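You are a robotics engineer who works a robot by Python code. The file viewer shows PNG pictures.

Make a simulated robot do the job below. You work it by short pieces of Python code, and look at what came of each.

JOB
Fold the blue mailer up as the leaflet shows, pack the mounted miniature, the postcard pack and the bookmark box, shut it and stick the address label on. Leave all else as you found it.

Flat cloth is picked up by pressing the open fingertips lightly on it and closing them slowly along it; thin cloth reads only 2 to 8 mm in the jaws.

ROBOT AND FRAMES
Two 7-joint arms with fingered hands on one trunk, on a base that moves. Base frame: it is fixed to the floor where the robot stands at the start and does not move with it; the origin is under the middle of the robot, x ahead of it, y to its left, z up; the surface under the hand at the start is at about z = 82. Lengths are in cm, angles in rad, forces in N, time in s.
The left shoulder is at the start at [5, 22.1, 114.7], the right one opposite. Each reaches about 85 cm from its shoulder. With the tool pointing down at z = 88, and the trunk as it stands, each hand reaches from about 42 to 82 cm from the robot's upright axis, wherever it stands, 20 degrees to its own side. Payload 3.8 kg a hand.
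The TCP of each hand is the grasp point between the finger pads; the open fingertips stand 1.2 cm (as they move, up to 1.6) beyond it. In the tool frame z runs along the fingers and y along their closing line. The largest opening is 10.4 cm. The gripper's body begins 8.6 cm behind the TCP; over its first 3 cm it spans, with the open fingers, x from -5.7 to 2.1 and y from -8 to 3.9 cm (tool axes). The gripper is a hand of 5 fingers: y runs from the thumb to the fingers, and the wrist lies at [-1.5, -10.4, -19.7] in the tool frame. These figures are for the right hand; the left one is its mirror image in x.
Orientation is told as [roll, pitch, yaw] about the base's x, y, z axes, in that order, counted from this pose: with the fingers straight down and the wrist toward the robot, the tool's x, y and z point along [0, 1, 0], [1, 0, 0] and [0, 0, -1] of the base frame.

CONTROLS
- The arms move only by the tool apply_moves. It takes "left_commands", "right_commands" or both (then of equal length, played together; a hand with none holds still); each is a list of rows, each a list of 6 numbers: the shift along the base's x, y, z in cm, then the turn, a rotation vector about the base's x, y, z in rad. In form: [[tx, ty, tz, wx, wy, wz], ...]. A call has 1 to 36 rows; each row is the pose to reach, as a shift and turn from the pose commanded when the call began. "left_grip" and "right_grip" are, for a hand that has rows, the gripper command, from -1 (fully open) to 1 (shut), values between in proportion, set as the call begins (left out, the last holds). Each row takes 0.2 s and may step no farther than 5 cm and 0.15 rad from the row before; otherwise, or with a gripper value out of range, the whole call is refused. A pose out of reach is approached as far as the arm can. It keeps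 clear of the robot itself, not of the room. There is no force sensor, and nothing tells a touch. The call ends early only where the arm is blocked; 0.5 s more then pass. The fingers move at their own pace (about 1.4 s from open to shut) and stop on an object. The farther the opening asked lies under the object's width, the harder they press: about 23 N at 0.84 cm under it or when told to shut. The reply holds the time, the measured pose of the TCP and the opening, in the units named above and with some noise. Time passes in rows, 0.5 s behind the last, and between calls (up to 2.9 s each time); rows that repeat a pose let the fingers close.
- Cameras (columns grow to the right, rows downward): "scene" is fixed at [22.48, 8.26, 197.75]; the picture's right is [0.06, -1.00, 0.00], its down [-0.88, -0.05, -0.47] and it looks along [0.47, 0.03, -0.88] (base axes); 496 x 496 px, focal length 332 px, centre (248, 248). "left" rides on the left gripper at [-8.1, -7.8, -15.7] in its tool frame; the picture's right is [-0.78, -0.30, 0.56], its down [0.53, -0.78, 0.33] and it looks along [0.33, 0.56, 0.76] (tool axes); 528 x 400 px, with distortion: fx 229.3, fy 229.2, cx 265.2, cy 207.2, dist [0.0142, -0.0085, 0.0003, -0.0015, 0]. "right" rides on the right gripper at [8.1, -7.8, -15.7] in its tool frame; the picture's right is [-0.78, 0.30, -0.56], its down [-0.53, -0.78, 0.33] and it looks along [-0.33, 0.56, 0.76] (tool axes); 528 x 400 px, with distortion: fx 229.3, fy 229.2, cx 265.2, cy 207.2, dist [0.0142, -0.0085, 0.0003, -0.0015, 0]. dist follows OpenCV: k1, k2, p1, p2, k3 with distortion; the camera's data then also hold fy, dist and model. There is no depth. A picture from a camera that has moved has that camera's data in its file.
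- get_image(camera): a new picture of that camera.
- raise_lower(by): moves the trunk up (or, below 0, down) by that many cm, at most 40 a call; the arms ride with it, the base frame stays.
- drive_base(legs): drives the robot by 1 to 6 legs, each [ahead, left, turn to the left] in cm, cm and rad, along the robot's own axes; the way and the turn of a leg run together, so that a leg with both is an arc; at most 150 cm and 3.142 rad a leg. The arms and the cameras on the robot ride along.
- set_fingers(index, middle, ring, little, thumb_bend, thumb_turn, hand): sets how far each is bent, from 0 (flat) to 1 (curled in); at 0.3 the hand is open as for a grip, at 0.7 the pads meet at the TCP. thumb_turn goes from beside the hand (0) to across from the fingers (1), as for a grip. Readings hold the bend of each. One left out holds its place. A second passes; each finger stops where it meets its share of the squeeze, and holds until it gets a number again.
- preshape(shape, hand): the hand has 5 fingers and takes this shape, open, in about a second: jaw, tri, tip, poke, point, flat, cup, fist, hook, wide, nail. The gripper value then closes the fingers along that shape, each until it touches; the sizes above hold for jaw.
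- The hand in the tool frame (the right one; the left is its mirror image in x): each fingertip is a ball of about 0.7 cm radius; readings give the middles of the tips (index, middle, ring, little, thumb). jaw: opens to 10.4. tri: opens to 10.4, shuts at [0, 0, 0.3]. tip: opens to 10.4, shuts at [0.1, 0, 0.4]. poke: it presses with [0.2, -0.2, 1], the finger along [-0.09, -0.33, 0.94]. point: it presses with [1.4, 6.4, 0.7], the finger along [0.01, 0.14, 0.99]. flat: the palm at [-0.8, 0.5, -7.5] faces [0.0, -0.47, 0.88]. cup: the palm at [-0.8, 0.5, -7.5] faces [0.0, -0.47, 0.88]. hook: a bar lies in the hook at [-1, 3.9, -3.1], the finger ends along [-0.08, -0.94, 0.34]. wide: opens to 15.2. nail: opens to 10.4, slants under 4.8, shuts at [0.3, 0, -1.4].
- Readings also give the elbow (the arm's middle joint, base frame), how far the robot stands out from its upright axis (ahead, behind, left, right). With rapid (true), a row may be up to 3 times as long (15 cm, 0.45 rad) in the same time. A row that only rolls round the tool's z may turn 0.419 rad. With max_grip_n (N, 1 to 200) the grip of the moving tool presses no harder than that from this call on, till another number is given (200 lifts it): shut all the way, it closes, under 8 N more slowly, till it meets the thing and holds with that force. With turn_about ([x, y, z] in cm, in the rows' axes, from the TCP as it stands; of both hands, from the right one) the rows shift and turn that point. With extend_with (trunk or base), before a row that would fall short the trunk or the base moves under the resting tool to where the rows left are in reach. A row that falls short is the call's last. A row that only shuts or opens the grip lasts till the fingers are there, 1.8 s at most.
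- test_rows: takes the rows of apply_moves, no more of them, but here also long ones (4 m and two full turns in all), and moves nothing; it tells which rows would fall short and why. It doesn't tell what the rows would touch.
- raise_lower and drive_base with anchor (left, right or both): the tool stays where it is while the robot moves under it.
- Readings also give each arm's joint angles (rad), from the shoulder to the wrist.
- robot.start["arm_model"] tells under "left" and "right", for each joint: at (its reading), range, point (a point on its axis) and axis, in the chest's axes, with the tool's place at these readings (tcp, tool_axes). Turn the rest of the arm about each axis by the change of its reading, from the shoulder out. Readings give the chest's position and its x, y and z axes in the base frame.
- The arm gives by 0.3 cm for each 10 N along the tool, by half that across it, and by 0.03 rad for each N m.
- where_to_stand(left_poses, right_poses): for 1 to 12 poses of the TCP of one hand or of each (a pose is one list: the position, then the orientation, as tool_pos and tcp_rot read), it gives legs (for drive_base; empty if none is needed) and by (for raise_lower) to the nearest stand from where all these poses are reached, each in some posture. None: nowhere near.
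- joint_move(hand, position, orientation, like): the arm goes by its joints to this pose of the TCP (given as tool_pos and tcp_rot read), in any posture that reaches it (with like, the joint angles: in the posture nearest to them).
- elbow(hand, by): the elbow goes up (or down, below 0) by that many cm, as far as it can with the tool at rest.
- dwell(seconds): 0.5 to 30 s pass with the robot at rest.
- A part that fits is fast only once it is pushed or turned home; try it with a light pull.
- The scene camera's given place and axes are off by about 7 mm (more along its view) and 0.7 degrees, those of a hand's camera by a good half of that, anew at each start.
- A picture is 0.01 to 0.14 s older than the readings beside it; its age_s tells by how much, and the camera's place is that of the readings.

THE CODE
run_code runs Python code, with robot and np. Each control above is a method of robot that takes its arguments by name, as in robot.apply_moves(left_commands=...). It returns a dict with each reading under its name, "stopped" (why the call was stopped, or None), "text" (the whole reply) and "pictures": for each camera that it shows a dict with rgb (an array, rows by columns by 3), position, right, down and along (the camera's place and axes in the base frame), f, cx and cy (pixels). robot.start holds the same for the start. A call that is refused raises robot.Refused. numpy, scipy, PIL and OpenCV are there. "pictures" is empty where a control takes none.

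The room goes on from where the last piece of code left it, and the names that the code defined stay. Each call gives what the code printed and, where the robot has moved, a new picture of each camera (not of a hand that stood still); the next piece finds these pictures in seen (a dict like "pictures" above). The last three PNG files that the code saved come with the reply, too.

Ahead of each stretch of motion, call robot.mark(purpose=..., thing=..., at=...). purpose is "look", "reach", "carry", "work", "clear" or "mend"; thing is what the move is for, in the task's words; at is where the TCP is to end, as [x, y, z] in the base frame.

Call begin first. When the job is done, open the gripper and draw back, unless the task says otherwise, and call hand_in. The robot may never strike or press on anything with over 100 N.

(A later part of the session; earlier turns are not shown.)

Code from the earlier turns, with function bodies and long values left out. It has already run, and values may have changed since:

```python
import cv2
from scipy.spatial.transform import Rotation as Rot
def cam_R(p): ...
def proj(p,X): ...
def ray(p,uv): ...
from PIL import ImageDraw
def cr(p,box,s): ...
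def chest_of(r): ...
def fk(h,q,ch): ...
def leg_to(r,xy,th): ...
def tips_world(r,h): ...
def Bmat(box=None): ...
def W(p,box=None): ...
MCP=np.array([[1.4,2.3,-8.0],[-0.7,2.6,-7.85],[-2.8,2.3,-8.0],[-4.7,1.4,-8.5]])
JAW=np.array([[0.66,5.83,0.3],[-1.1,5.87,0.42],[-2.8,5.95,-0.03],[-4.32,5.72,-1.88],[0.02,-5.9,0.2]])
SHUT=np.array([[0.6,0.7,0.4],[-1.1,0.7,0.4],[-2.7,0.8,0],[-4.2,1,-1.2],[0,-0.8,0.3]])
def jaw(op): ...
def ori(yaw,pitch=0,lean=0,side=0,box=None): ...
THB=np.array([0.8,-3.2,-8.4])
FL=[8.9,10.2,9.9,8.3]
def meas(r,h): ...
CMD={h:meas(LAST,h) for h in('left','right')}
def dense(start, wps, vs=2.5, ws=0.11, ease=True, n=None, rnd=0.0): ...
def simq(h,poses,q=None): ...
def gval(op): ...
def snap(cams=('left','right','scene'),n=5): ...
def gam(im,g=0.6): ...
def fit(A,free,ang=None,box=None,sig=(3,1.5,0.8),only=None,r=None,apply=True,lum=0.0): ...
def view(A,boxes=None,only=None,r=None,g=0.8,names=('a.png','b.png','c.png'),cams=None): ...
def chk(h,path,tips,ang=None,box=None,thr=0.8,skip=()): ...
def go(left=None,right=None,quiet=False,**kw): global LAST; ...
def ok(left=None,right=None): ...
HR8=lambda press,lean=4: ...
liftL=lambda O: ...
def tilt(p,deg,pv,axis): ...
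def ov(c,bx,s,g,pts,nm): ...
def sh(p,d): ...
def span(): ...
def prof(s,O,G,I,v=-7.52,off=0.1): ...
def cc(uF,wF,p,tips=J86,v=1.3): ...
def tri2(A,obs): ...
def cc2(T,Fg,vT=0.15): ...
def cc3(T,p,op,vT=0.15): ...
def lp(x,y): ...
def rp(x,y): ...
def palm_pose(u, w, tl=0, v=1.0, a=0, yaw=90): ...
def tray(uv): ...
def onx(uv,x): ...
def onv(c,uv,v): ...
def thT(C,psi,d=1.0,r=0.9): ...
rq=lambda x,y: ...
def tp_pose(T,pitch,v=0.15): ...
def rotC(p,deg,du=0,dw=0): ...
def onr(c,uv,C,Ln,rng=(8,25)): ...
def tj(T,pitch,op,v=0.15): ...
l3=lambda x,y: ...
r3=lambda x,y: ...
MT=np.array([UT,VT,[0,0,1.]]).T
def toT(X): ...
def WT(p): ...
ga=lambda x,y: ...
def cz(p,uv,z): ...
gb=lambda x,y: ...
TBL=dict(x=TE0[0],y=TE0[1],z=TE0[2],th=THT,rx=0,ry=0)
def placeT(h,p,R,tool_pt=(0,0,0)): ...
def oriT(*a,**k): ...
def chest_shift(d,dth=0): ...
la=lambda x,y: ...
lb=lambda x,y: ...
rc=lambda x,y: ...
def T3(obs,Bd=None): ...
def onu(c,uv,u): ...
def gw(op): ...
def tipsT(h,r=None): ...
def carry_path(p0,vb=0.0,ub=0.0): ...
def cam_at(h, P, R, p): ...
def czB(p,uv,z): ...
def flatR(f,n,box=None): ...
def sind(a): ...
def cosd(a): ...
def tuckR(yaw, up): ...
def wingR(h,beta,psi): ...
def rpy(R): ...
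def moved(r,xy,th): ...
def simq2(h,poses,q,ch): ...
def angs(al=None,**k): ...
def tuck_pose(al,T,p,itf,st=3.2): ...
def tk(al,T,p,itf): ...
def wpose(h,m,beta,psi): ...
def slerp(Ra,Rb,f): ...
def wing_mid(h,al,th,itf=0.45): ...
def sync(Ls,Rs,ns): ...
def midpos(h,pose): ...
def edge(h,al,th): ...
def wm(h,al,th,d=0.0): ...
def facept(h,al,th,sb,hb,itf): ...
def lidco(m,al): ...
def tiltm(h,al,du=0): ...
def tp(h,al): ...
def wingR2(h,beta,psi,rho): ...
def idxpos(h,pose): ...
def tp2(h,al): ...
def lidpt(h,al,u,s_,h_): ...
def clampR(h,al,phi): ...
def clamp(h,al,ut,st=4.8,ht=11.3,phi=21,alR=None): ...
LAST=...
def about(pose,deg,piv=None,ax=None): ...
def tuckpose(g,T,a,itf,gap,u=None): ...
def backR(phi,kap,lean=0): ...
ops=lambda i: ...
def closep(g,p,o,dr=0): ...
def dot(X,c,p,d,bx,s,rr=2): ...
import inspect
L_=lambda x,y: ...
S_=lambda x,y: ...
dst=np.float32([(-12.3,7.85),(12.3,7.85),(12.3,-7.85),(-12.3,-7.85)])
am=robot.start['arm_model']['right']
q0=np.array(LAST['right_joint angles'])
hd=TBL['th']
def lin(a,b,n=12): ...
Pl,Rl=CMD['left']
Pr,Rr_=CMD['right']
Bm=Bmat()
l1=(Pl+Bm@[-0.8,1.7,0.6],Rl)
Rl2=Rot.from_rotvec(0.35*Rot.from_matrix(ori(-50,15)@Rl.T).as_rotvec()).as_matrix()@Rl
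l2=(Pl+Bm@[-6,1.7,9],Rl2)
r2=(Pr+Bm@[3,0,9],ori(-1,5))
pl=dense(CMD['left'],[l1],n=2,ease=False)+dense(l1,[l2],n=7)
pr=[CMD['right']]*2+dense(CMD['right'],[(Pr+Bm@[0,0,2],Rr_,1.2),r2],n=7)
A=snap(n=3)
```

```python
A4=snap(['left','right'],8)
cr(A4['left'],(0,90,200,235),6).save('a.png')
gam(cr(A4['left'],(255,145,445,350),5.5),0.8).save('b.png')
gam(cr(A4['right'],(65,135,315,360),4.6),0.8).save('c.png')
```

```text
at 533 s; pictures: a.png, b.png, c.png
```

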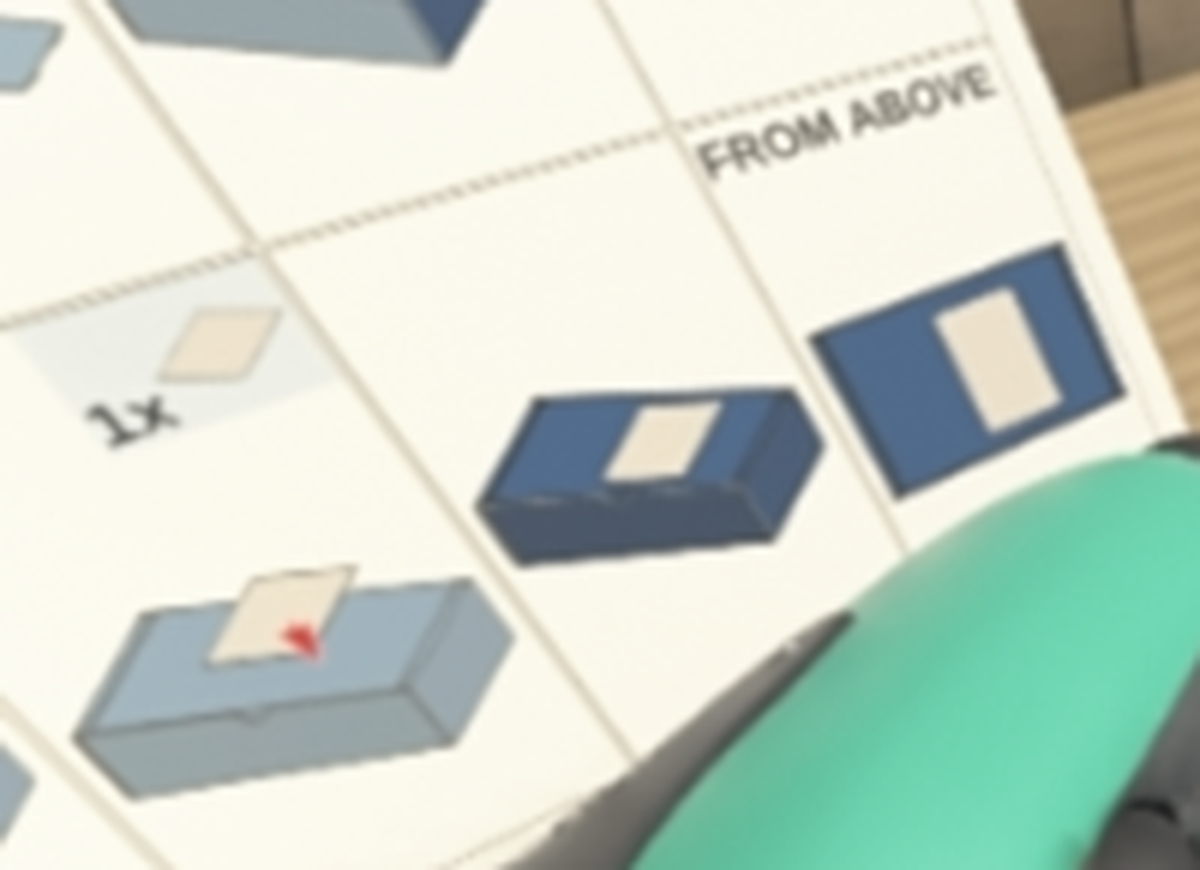

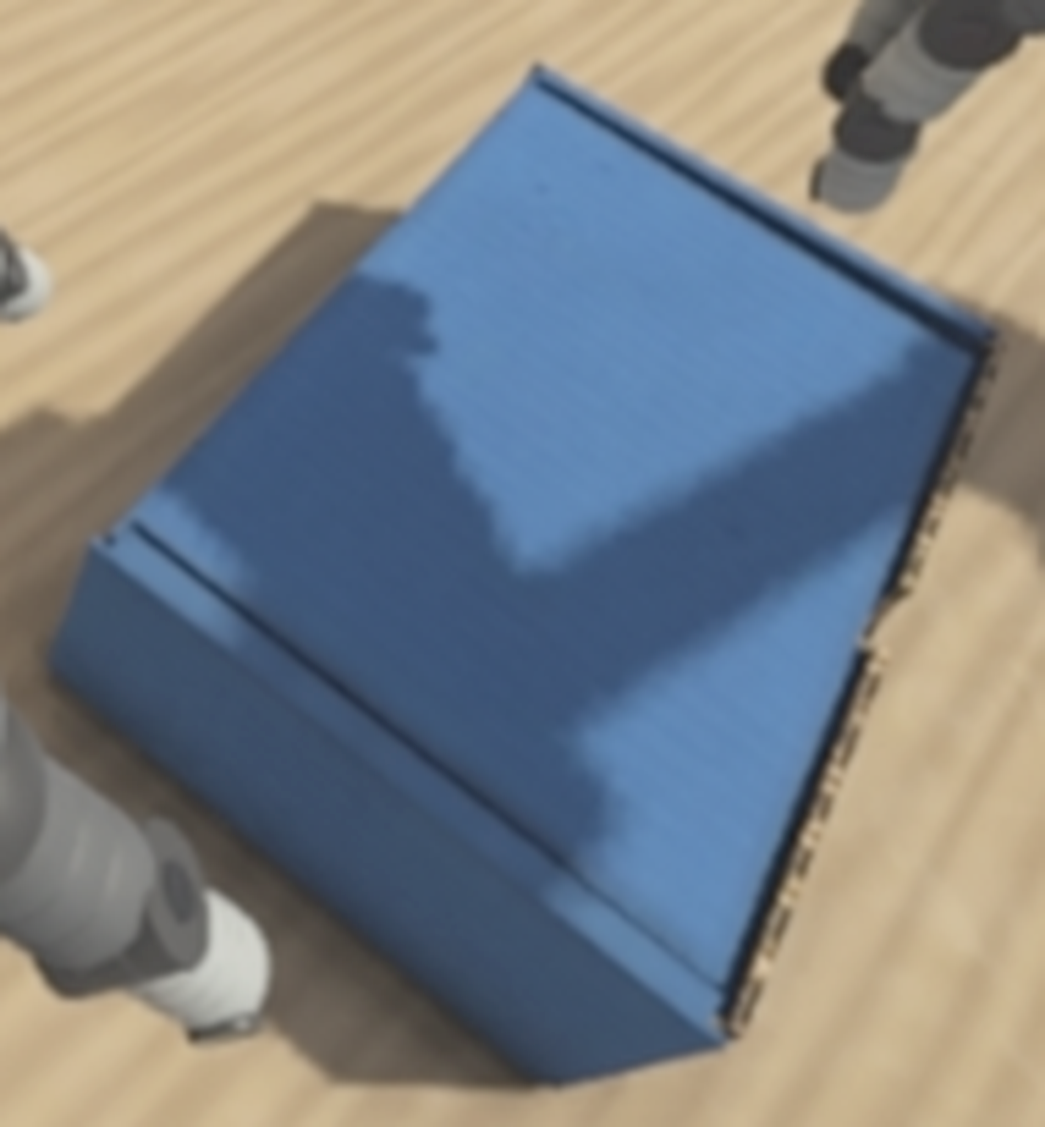

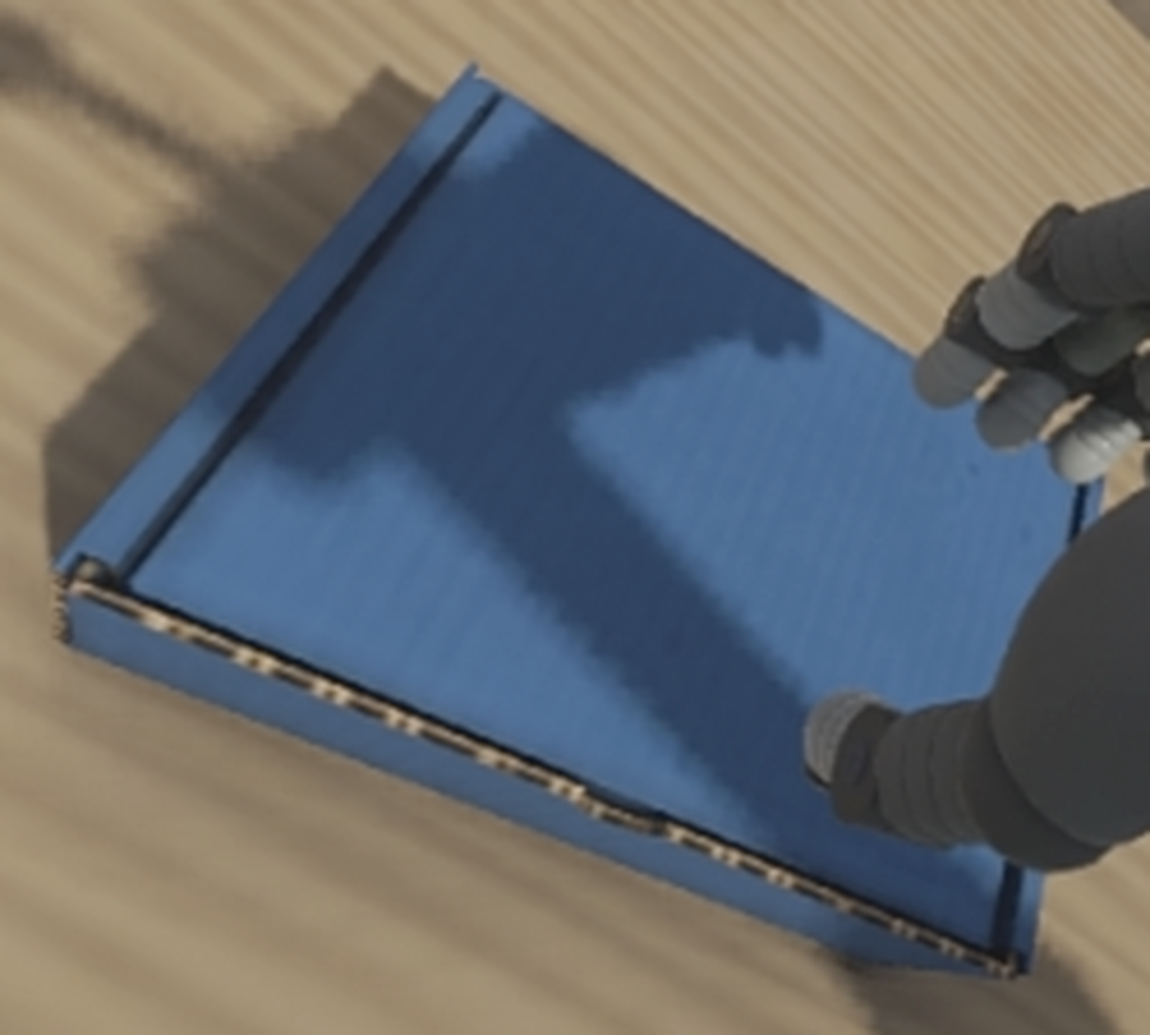

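```python
p=A4['left']
def und(P): 
    d=ray(p,np.array(P,float)/6+[0,90]-.5)@cam_R(p).T; return np.float32(d[:,:2]/d[:,2:])
H_=cv2.getPerspectiveTransform(und([(808,337),(1061,240),(1127,394),(896,499)]),dst)
q_=cv2.perspectiveTransform(und([(933,318),(1010,286),(1063,400),(989,434)])[None],H_)[0]; print(q_.round(2),q_.mean(0))
xy=WT([17,-33.8,0])[:2]; h0=LAST['robot x, y, heading'][2]
leg=leg_to(LAST,xy,h0); print(leg)
ch,T,Q=moved(LAST,xy,h0)
robot.mark(purpose='reach',thing='address label',at=T(CMD['right'][0]).tolist())
r=robot.drive_base(legs=[leg]); LAST=r
for h in('left','right'): CMD[h]=meas(r,h)
print(r['stopped'],r['robot x, y, heading'],toT(np.r_[r['robot x, y, heading'][:2],0]),r['time_s'])
print(toT(CMD['left'][0]),toT(CMD['right'][0]))
```

```text
[[-1.88  5.57]
 [ 5.91  5.7 ]
 [ 6.   -5.82]
 [-1.96 -5.9 ]] [ 2.017 -0.112]
[-0.3248806268659716, -25.06367207738019, 0.0]
None [11.23, 24.32, -0.419] [ 16.833 -33.981 -81.864] 535.1
[-0.143 26.125 15.986] [17.954 17.193 17.706]
at 535 s; pictures: scene, right, left
```

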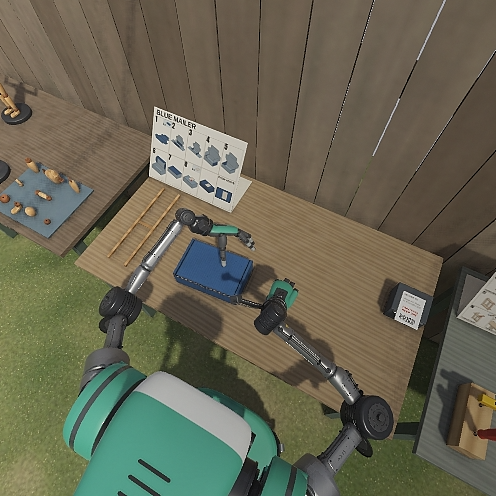

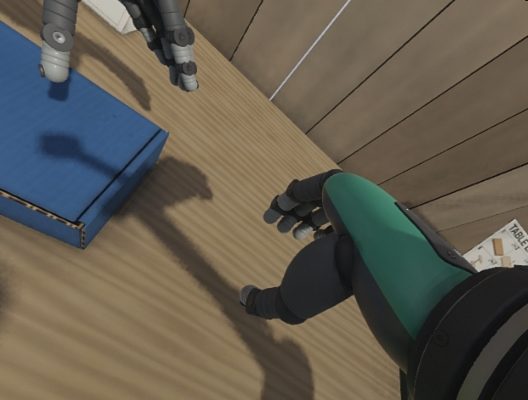

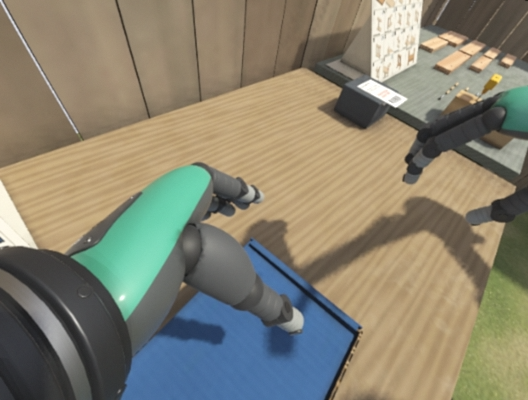

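```python
A=snap(n=3); fit(A,['pose'],r=LAST,apply=False)
pre=(WT([58.7,27.5,8.2]),oriT(0,62)); mid=(WT([47,22,13.5]),oriT(0,48))
pr=dense(CMD['right'],[mid,pre],vs=3.6,ws=0.11)
print(len(pr),simq('right',pr),chk('right',pr,jaw(4),thr=3))
q,_=simq('right',pr); print(toT(fk('right',q,chest_of(LAST))[2]).round(1))
if ok(right=pr):
    robot.mark(purpose='reach',thing='address label',at=pre[0].tolist())
    r=robot.preshape(shape='tri',hand='right'); LAST=r
    go(right=pr,right_grip=gval(3.5))
    print(tipsT('right'),toT(LAST['right_elbow']))
A5=snap(n=5)
gam(cr(A5['right'],(0,0,528,400),2),0.8).save('a.png'); cr(A5['scene'],(350,265,450,365),11).save('b.png'); cr(A5['left'],(320,60,460,170),8).save('c.png')
```

```text
fit {'x': 71.75, 'y': 23.7, 'th': -0.339} th deg -19.43 score 7.2
14 (array([ 0.87,  1.34, -1.32,  1.64, -1.31, -0.79,  2.71]), np.float64(0.0)) {}
[[ 32.5 -28.7  32.6]
 [ 39.4 -28.6  32.6]
 [ 47.9 -27.2  31.1]
 [ 67.1 -21.6  26. ]
 [ 66.8 -12.6  19.9]
 [ 60.2   5.2   8.1]
 [ 60.2  10.7   9. ]]
left tcpB [ 8.06  4.02 15.82] err [-0.1   0.02 -0.07] [ 0.    -0.     0.003] w 10.31 jaw q [1.14, 0.642, -0.6, 1.166, 1.691, -1.386, 0.005] elb [-16. -27.  21.]
   tipsB [[11.83, 8.17, 15.71], [10.93, 9.12, 14.6], [9.7, 9.98, 13.64], [7.65, 11.13, 14.01], [4.86, -0.98, 15.91]]
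   tips [[-0.62, 5.55, 0.48], [1.07, 5.87, 0.4], [2.82, 5.92, 0.06], [4.27, 5.7, -1.81], [-0.05, -5.94, 0.19]] [0.32, 0.3, 0.3, 0.3, 0.3, 0.97]
right tcpB [66.64 -0.12  7.97] err [-0.24  0.08 -0.13] [0.    0.002 0.005] w 3.36 tri q [0.813, 1.335, -1.253, 1.634, -1.332, -0.771, 2.719] elb [ 70. -50.  26.]
   tipsB [[65.88, 1.55, 9.94], [67.66, 1.29, 10.0], [68.62, -5.63, 9.99], [69.8, -6.28, 10.15], [66.56, -0.99, 5.62]]
   tips [[0.91, 2.49, 0.48], [-0.89, 2.5, 0.36], [-2.46, -0.7, -5.64], [-3.7, -0.81, -6.2], [-0.01, -2.48, 0.33]] [0.56, 0.56, 0.95, 0.96, 0.57, 1.0]
t 539.7 stopped None chest [12.26, 23.59, 115.3]
[[57.54, 29.15, 10.04], [59.34, 29.06, 10.1], [60.95, 22.27, 10.09], [62.19, 21.73, 10.25], [58.47, 26.69, 5.72]] [ 66.801 -21.549  25.826]
at 540 s; pictures: scene, right, a.png, b.png, c.png
```

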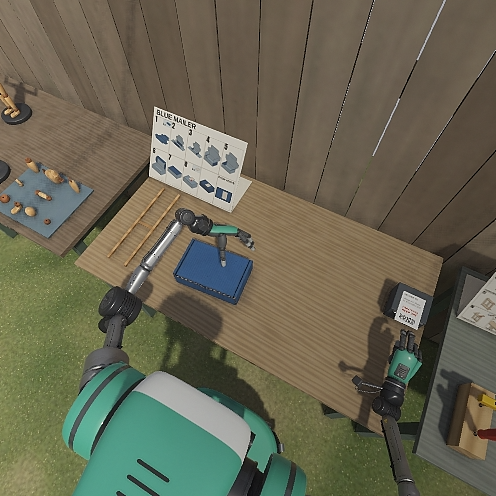

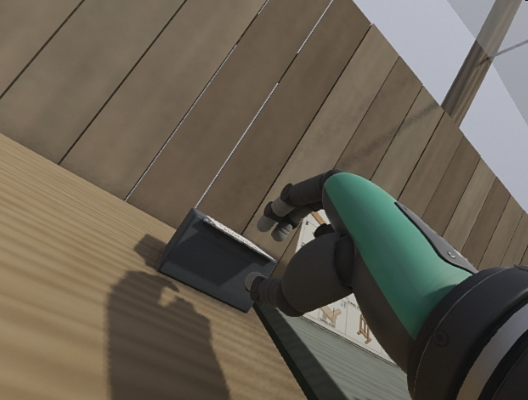

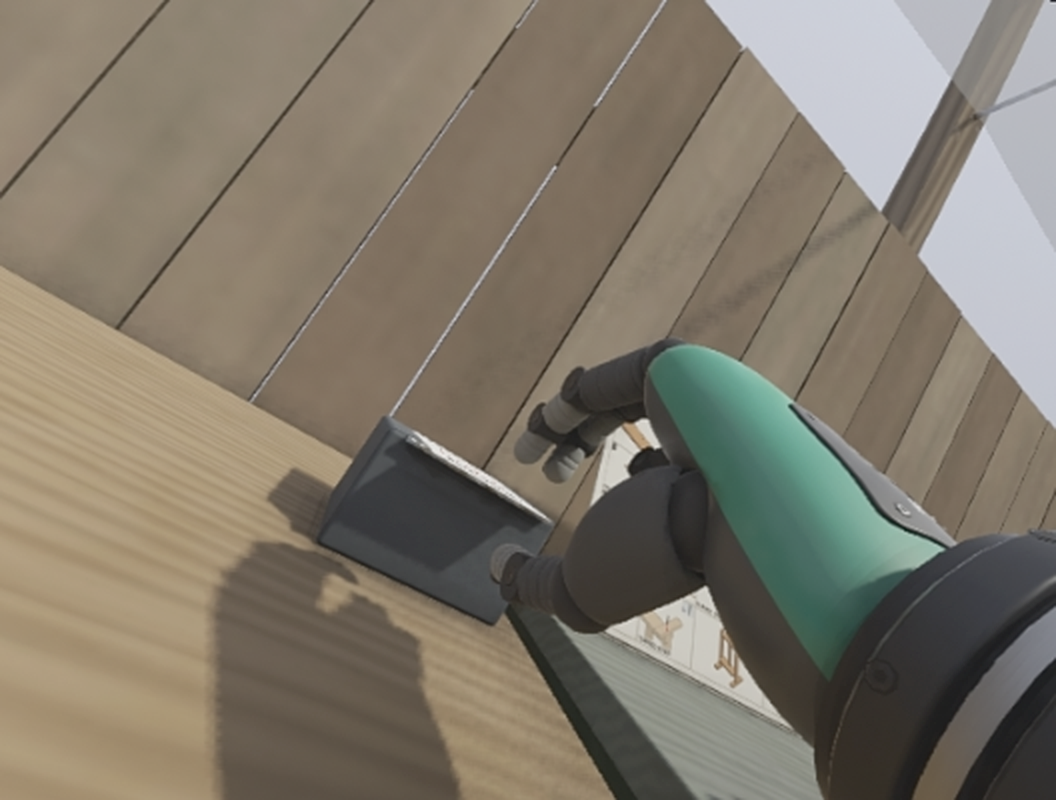

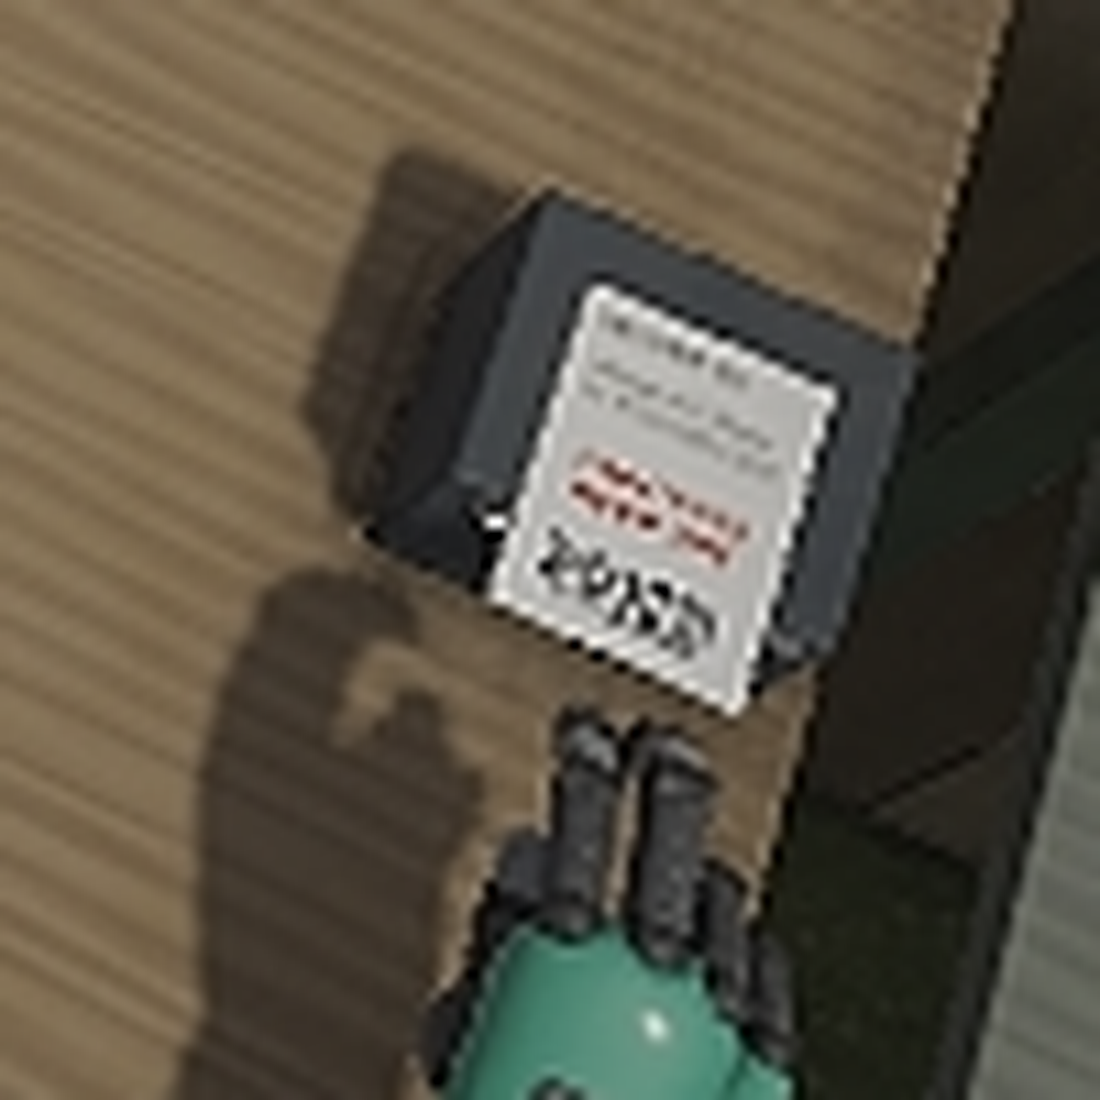

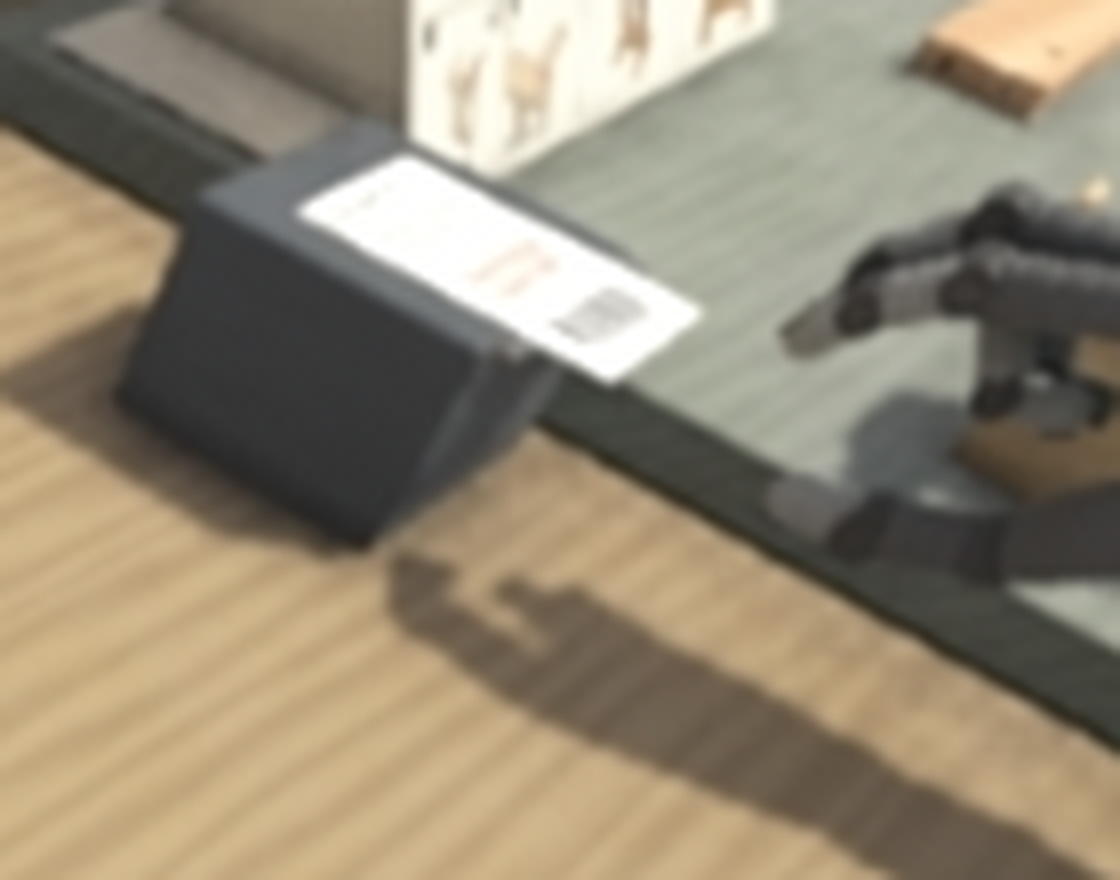

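```python
tw=tips_world(LAST,'right')
def mark_(p,box,s,pts,name,g=0.75):
    im=gam(cr(p,box,s),g); d=ImageDraw.Draw(im)
    for X,col in pts:
        for x_,y_ in (proj(p,np.atleast_2d(X))+.5-box[:2])*s: d.ellipse([x_-3,y_-3,x_+3,y_+3],fill=col)
    im.save(name)
LAB=WT([[54.9,44.3,7.8],[62.6,44.3,7.8],[62.6,32.8,7.8],[54.9,32.8,7.8]])
mark_(A5['right'],np.array((150,190,320,325)),7,[(tw[[0,1,4]],(0,255,0)),(LAB,(255,0,0))],'a.png',0.65)
mark_(A5['scene'],np.array((380,275,440,350)),14,[(tw[[0,1,4]],(0,255,0)),(LAB,(255,0,0))],'b.png')
mark_(A5['left'],np.array((345,70,445,140)),11,[(tw[[0,1,4]],(0,255,0)),(LAB,(255,0,0))],'c.png',1.0)
print(toT(A5['right']['position']))
```

```text
[50.392  9.917  8.861]
at 540 s; pictures: a.png, b.png, c.png
```

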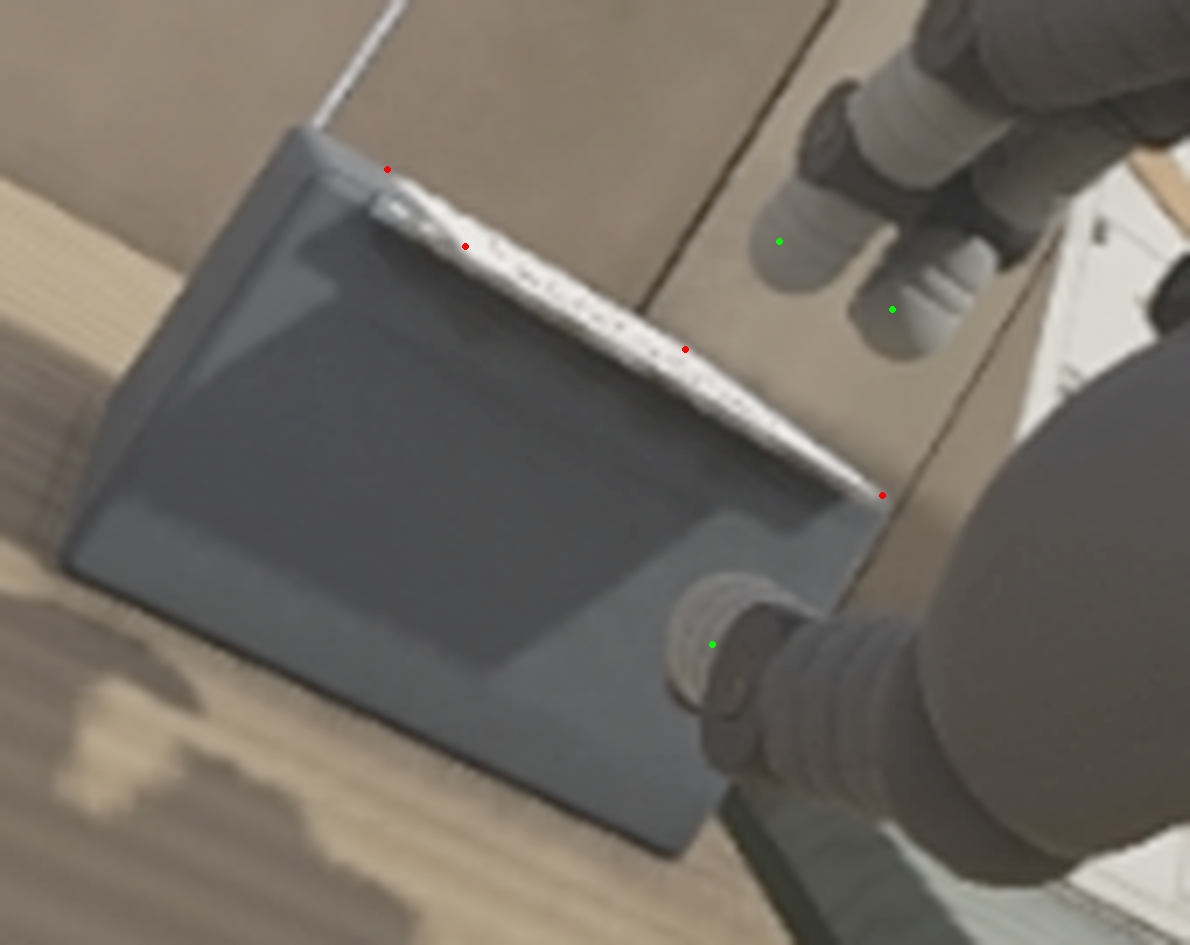

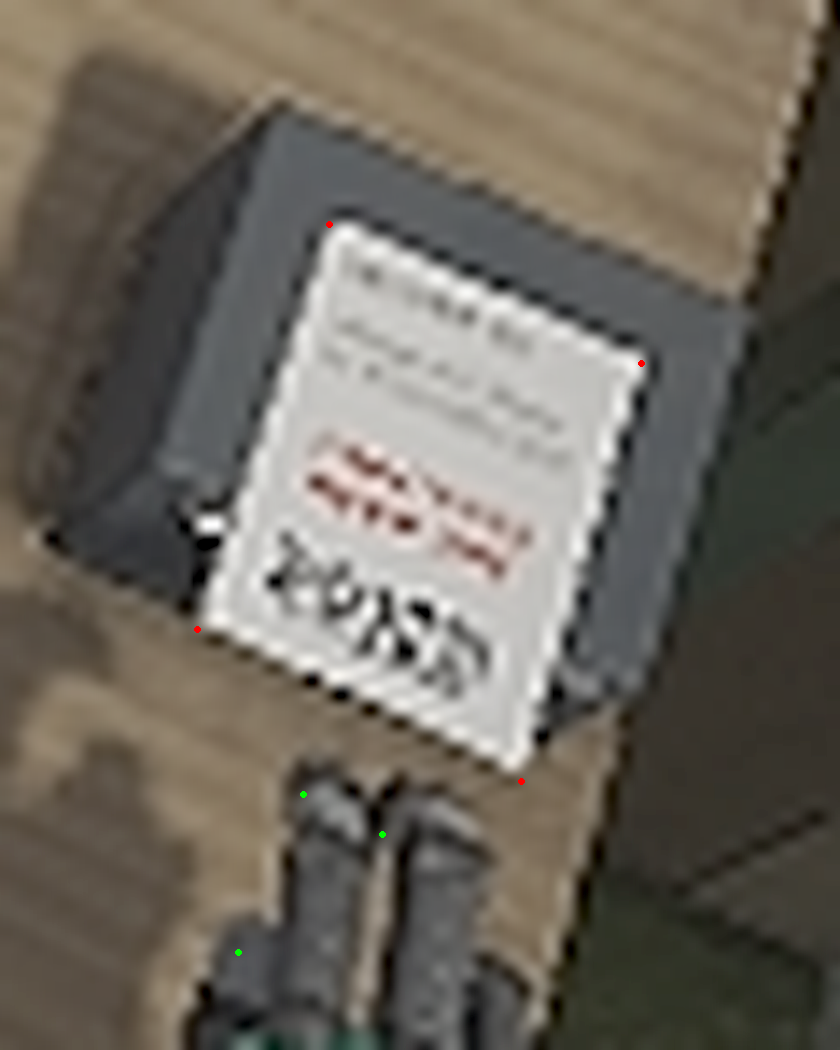

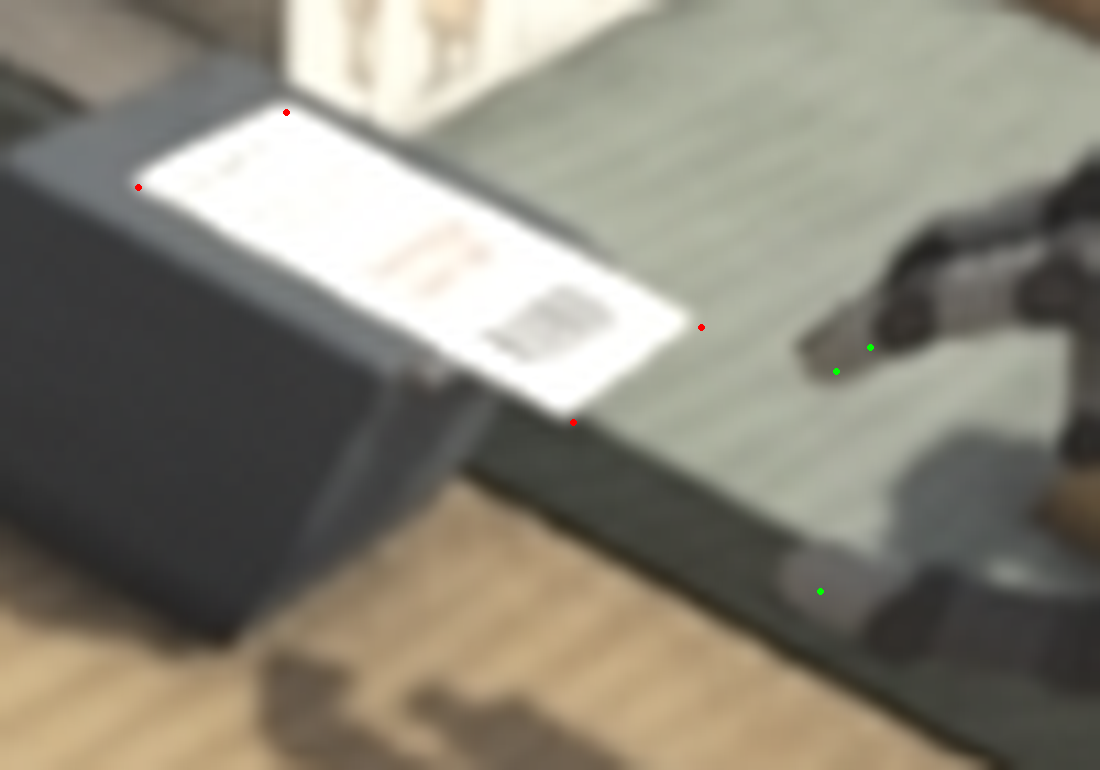

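```python
bias=toT(meas(LAST,'right')[0])-toT(CMD['right'][0]); print(bias.round(2))
pick=(WT(np.array([58.6,33.8,8.0])-bias),oriT(0,62))
pr=dense(CMD['right'],[pick],n=6)
if ok(right=pr):
    robot.mark(purpose='reach',thing='address label',at=pick[0].tolist())
    go(right=pr,quiet=True)
    print(tipsT('right'))
    B0=snap(n=2)
    go(right=[pick]*3,right_grip=1,max_grip_n=12)
    print(tipsT('right'))
A6=snap(n=5); tw=tips_world(LAST,'right')
mark_(A6['right'],np.array((160,170,330,320)),7,[(tw[[0,1,4]],(0,255,0)),(LAB,(255,0,0))],'a.png',0.65)
mark_(A6['scene'],np.array((380,275,440,350)),14,[(tw[[0,1,4]],(0,255,0)),(LAB,(255,0,0))],'b.png')
mark_(A6['left'],np.array((345,70,445,140)),11,[(tw[[0,1,4]],(0,255,0)),(LAB,(255,0,0))],'c.png',1.0)
```

```text
[-0.24  0.06 -0.13]
[[57.78, 35.37, 10.14], [59.58, 35.28, 10.2], [61.19, 28.49, 10.19], [62.43, 27.95, 10.35], [58.71, 32.91, 5.82]]
left tcpB [ 8.04  3.99 15.83] err [-0.12 -0.01 -0.06] [ 0.    -0.     0.003] w 10.31 jaw q [1.14, 0.642, -0.6, 1.166, 1.691, -1.386, 0.005] elb [-16. -27.  21.]
   tipsB [[11.81, 8.14, 15.72], [10.91, 9.09, 14.61], [9.68, 9.96, 13.65], [7.63, 11.1, 14.02], [4.83, -1.01, 15.92]]
   tips [[-0.62, 5.55, 0.48], [1.07, 5.87, 0.4], [2.82, 5.92, 0.06], [4.27, 5.7, -1.81], [-0.05, -5.94, 0.19]] [0.32, 0.3, 0.3, 0.3, 0.3, 0.97]
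right tcpB [67.66  6.16  8.05] err [0.06 0.17 0.01] [0.003 0.003 0.006] w 0.05 tri q [0.902, 1.143, -1.213, 1.377, -1.426, -0.644, 2.786] elb [ 68. -45.  23.]
   tipsB [[66.68, 6.77, 8.21], [68.59, 6.52, 8.32], [69.66, 0.06, 10.5], [70.68, -0.57, 10.6], [67.66, 5.92, 7.17]]
   tips [[1.03, 0.38, 0.38], [-0.89, 0.45, 0.26], [-2.52, -0.58, -6.37], [-3.6, -0.74, -6.89], [-0.02, -0.89, 0.2]] [0.7, 0.71, 1.0, 1.0, 0.68, 1.0]
t 543.7 stopped None chest [12.24, 23.62, 115.31]
[[57.85, 34.42, 8.31], [59.77, 34.36, 8.42], [61.45, 28.02, 10.6], [62.53, 27.5, 10.7], [58.9, 33.68, 7.27]]
at 544 s; pictures: scene, right, a.png, b.png, c.png
```

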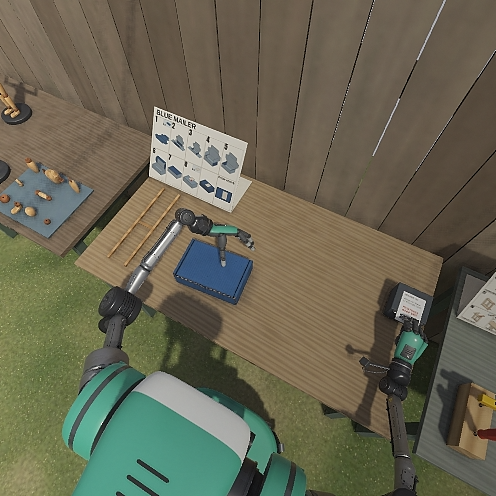

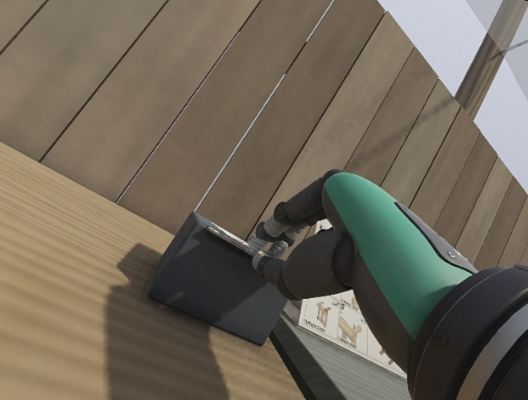

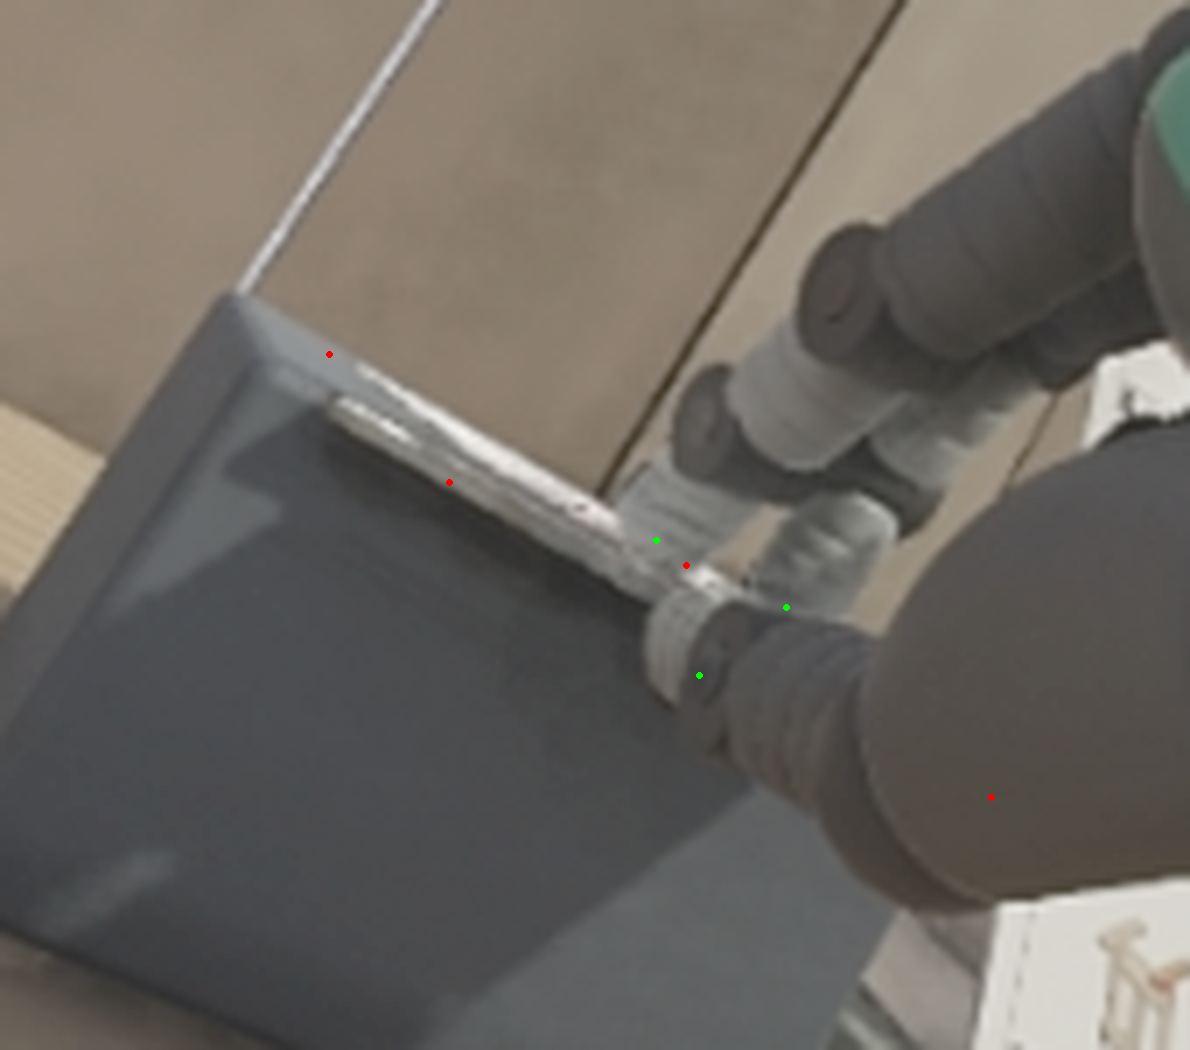

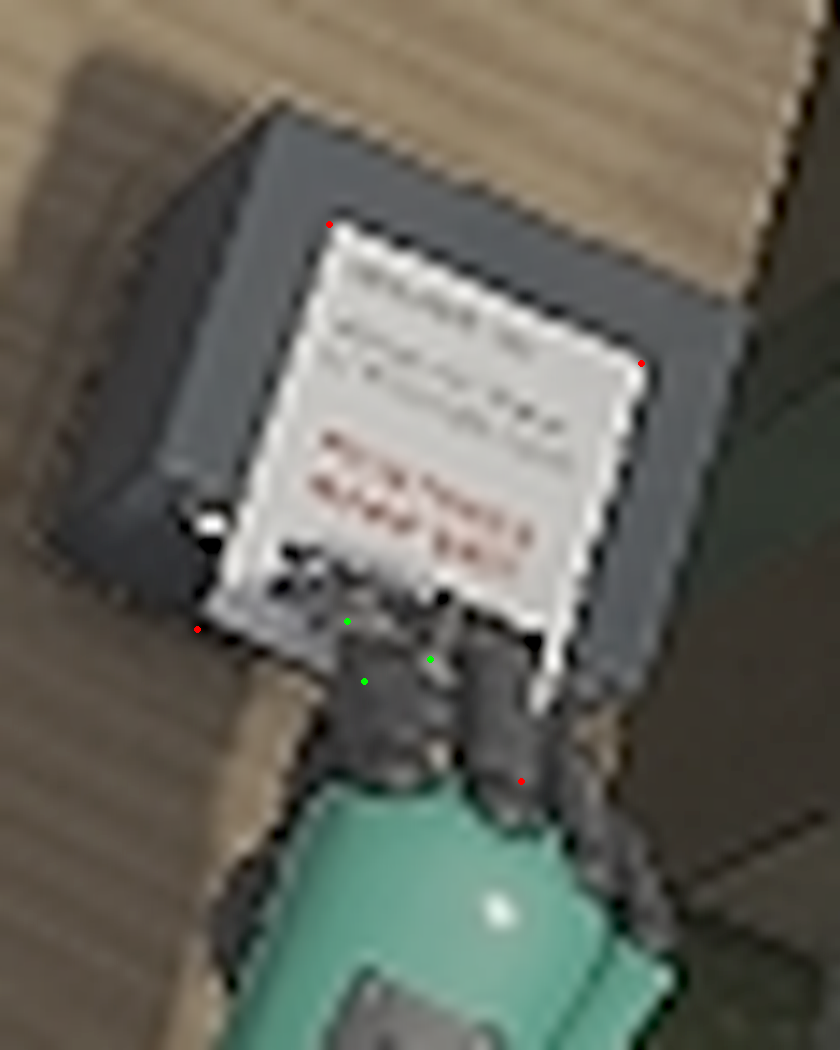

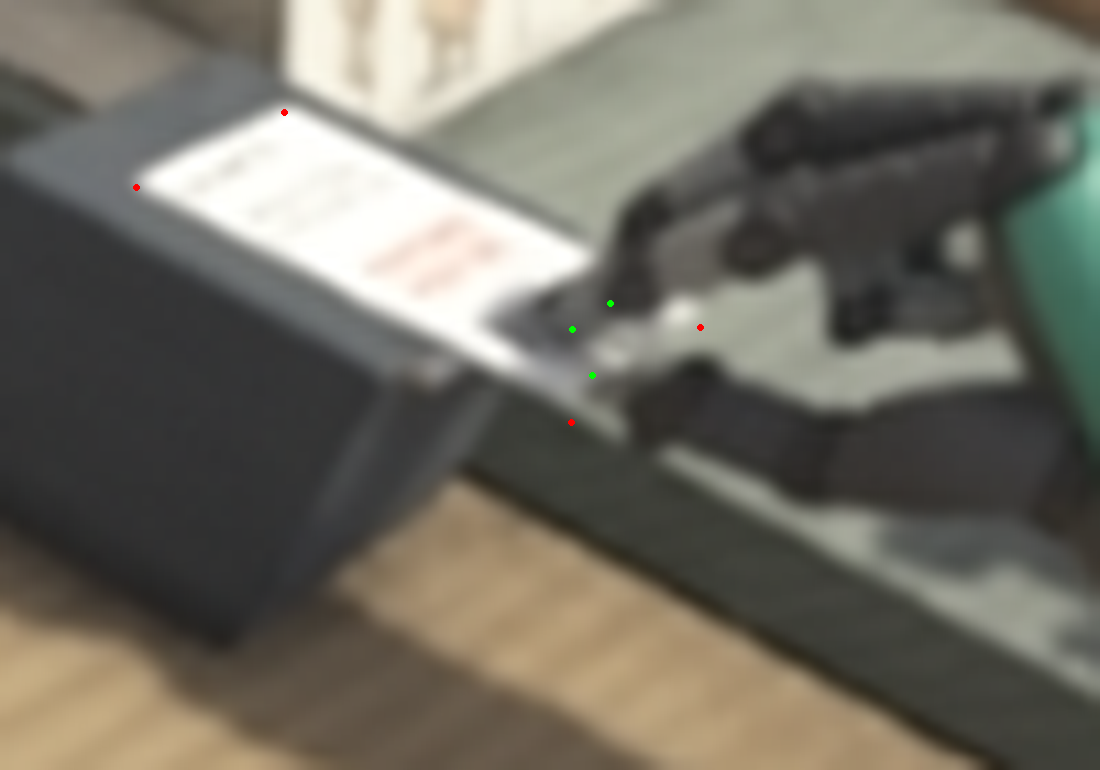

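```python
P0,Rp=CMD['right']
arc=[(P0+MT@[0,10.2*(1-cosd(a)),10.2*sind(a)],Rp) for a in (3,8,14,20,25)]
arc+=[(arc[-1][0]+MT@[0,0.1,0.9],Rp),(arc[-1][0]+MT@[0,0.1,1.6],Rp)]
if ok(right=arc):
    robot.mark(purpose='carry',thing='address label',at=arc[-1][0].tolist())
    go(right=arc,quiet=True); print(tipsT('right'),LAST['right_grip_width'],LAST['right_fingertips'])
A7=snap(n=5); tw=tips_world(LAST,'right')
mark_(A7['right'],np.array((140,170,330,350)),6,[(tw[[0,1,4]],(0,255,0)),(LAB,(255,0,0))],'a.png',0.65)
mark_(A7['scene'],np.array((380,275,440,350)),14,[(tw[[0,1,4]],(0,255,0)),(LAB,(255,0,0))],'b.png')
mark_(A7['left'],np.array((335,60,445,140)),10,[(tw[[0,1,4]],(0,255,0)),(LAB,(255,0,0))],'c.png',1.0)
```

```text
[[57.8, 35.63, 14.24], [59.58, 35.58, 14.4], [61.21, 29.21, 16.76], [62.32, 28.73, 16.81], [58.69, 35.05, 13.37]] 0.0 [[0.89, 0.33, 0.39], [-0.89, 0.45, 0.26], [-2.49, -0.47, -6.48], [-3.6, -0.65, -6.93], [0.0, -0.71, 0.28]]
at 545 s; pictures: scene, right, a.png, b.png, c.png
```

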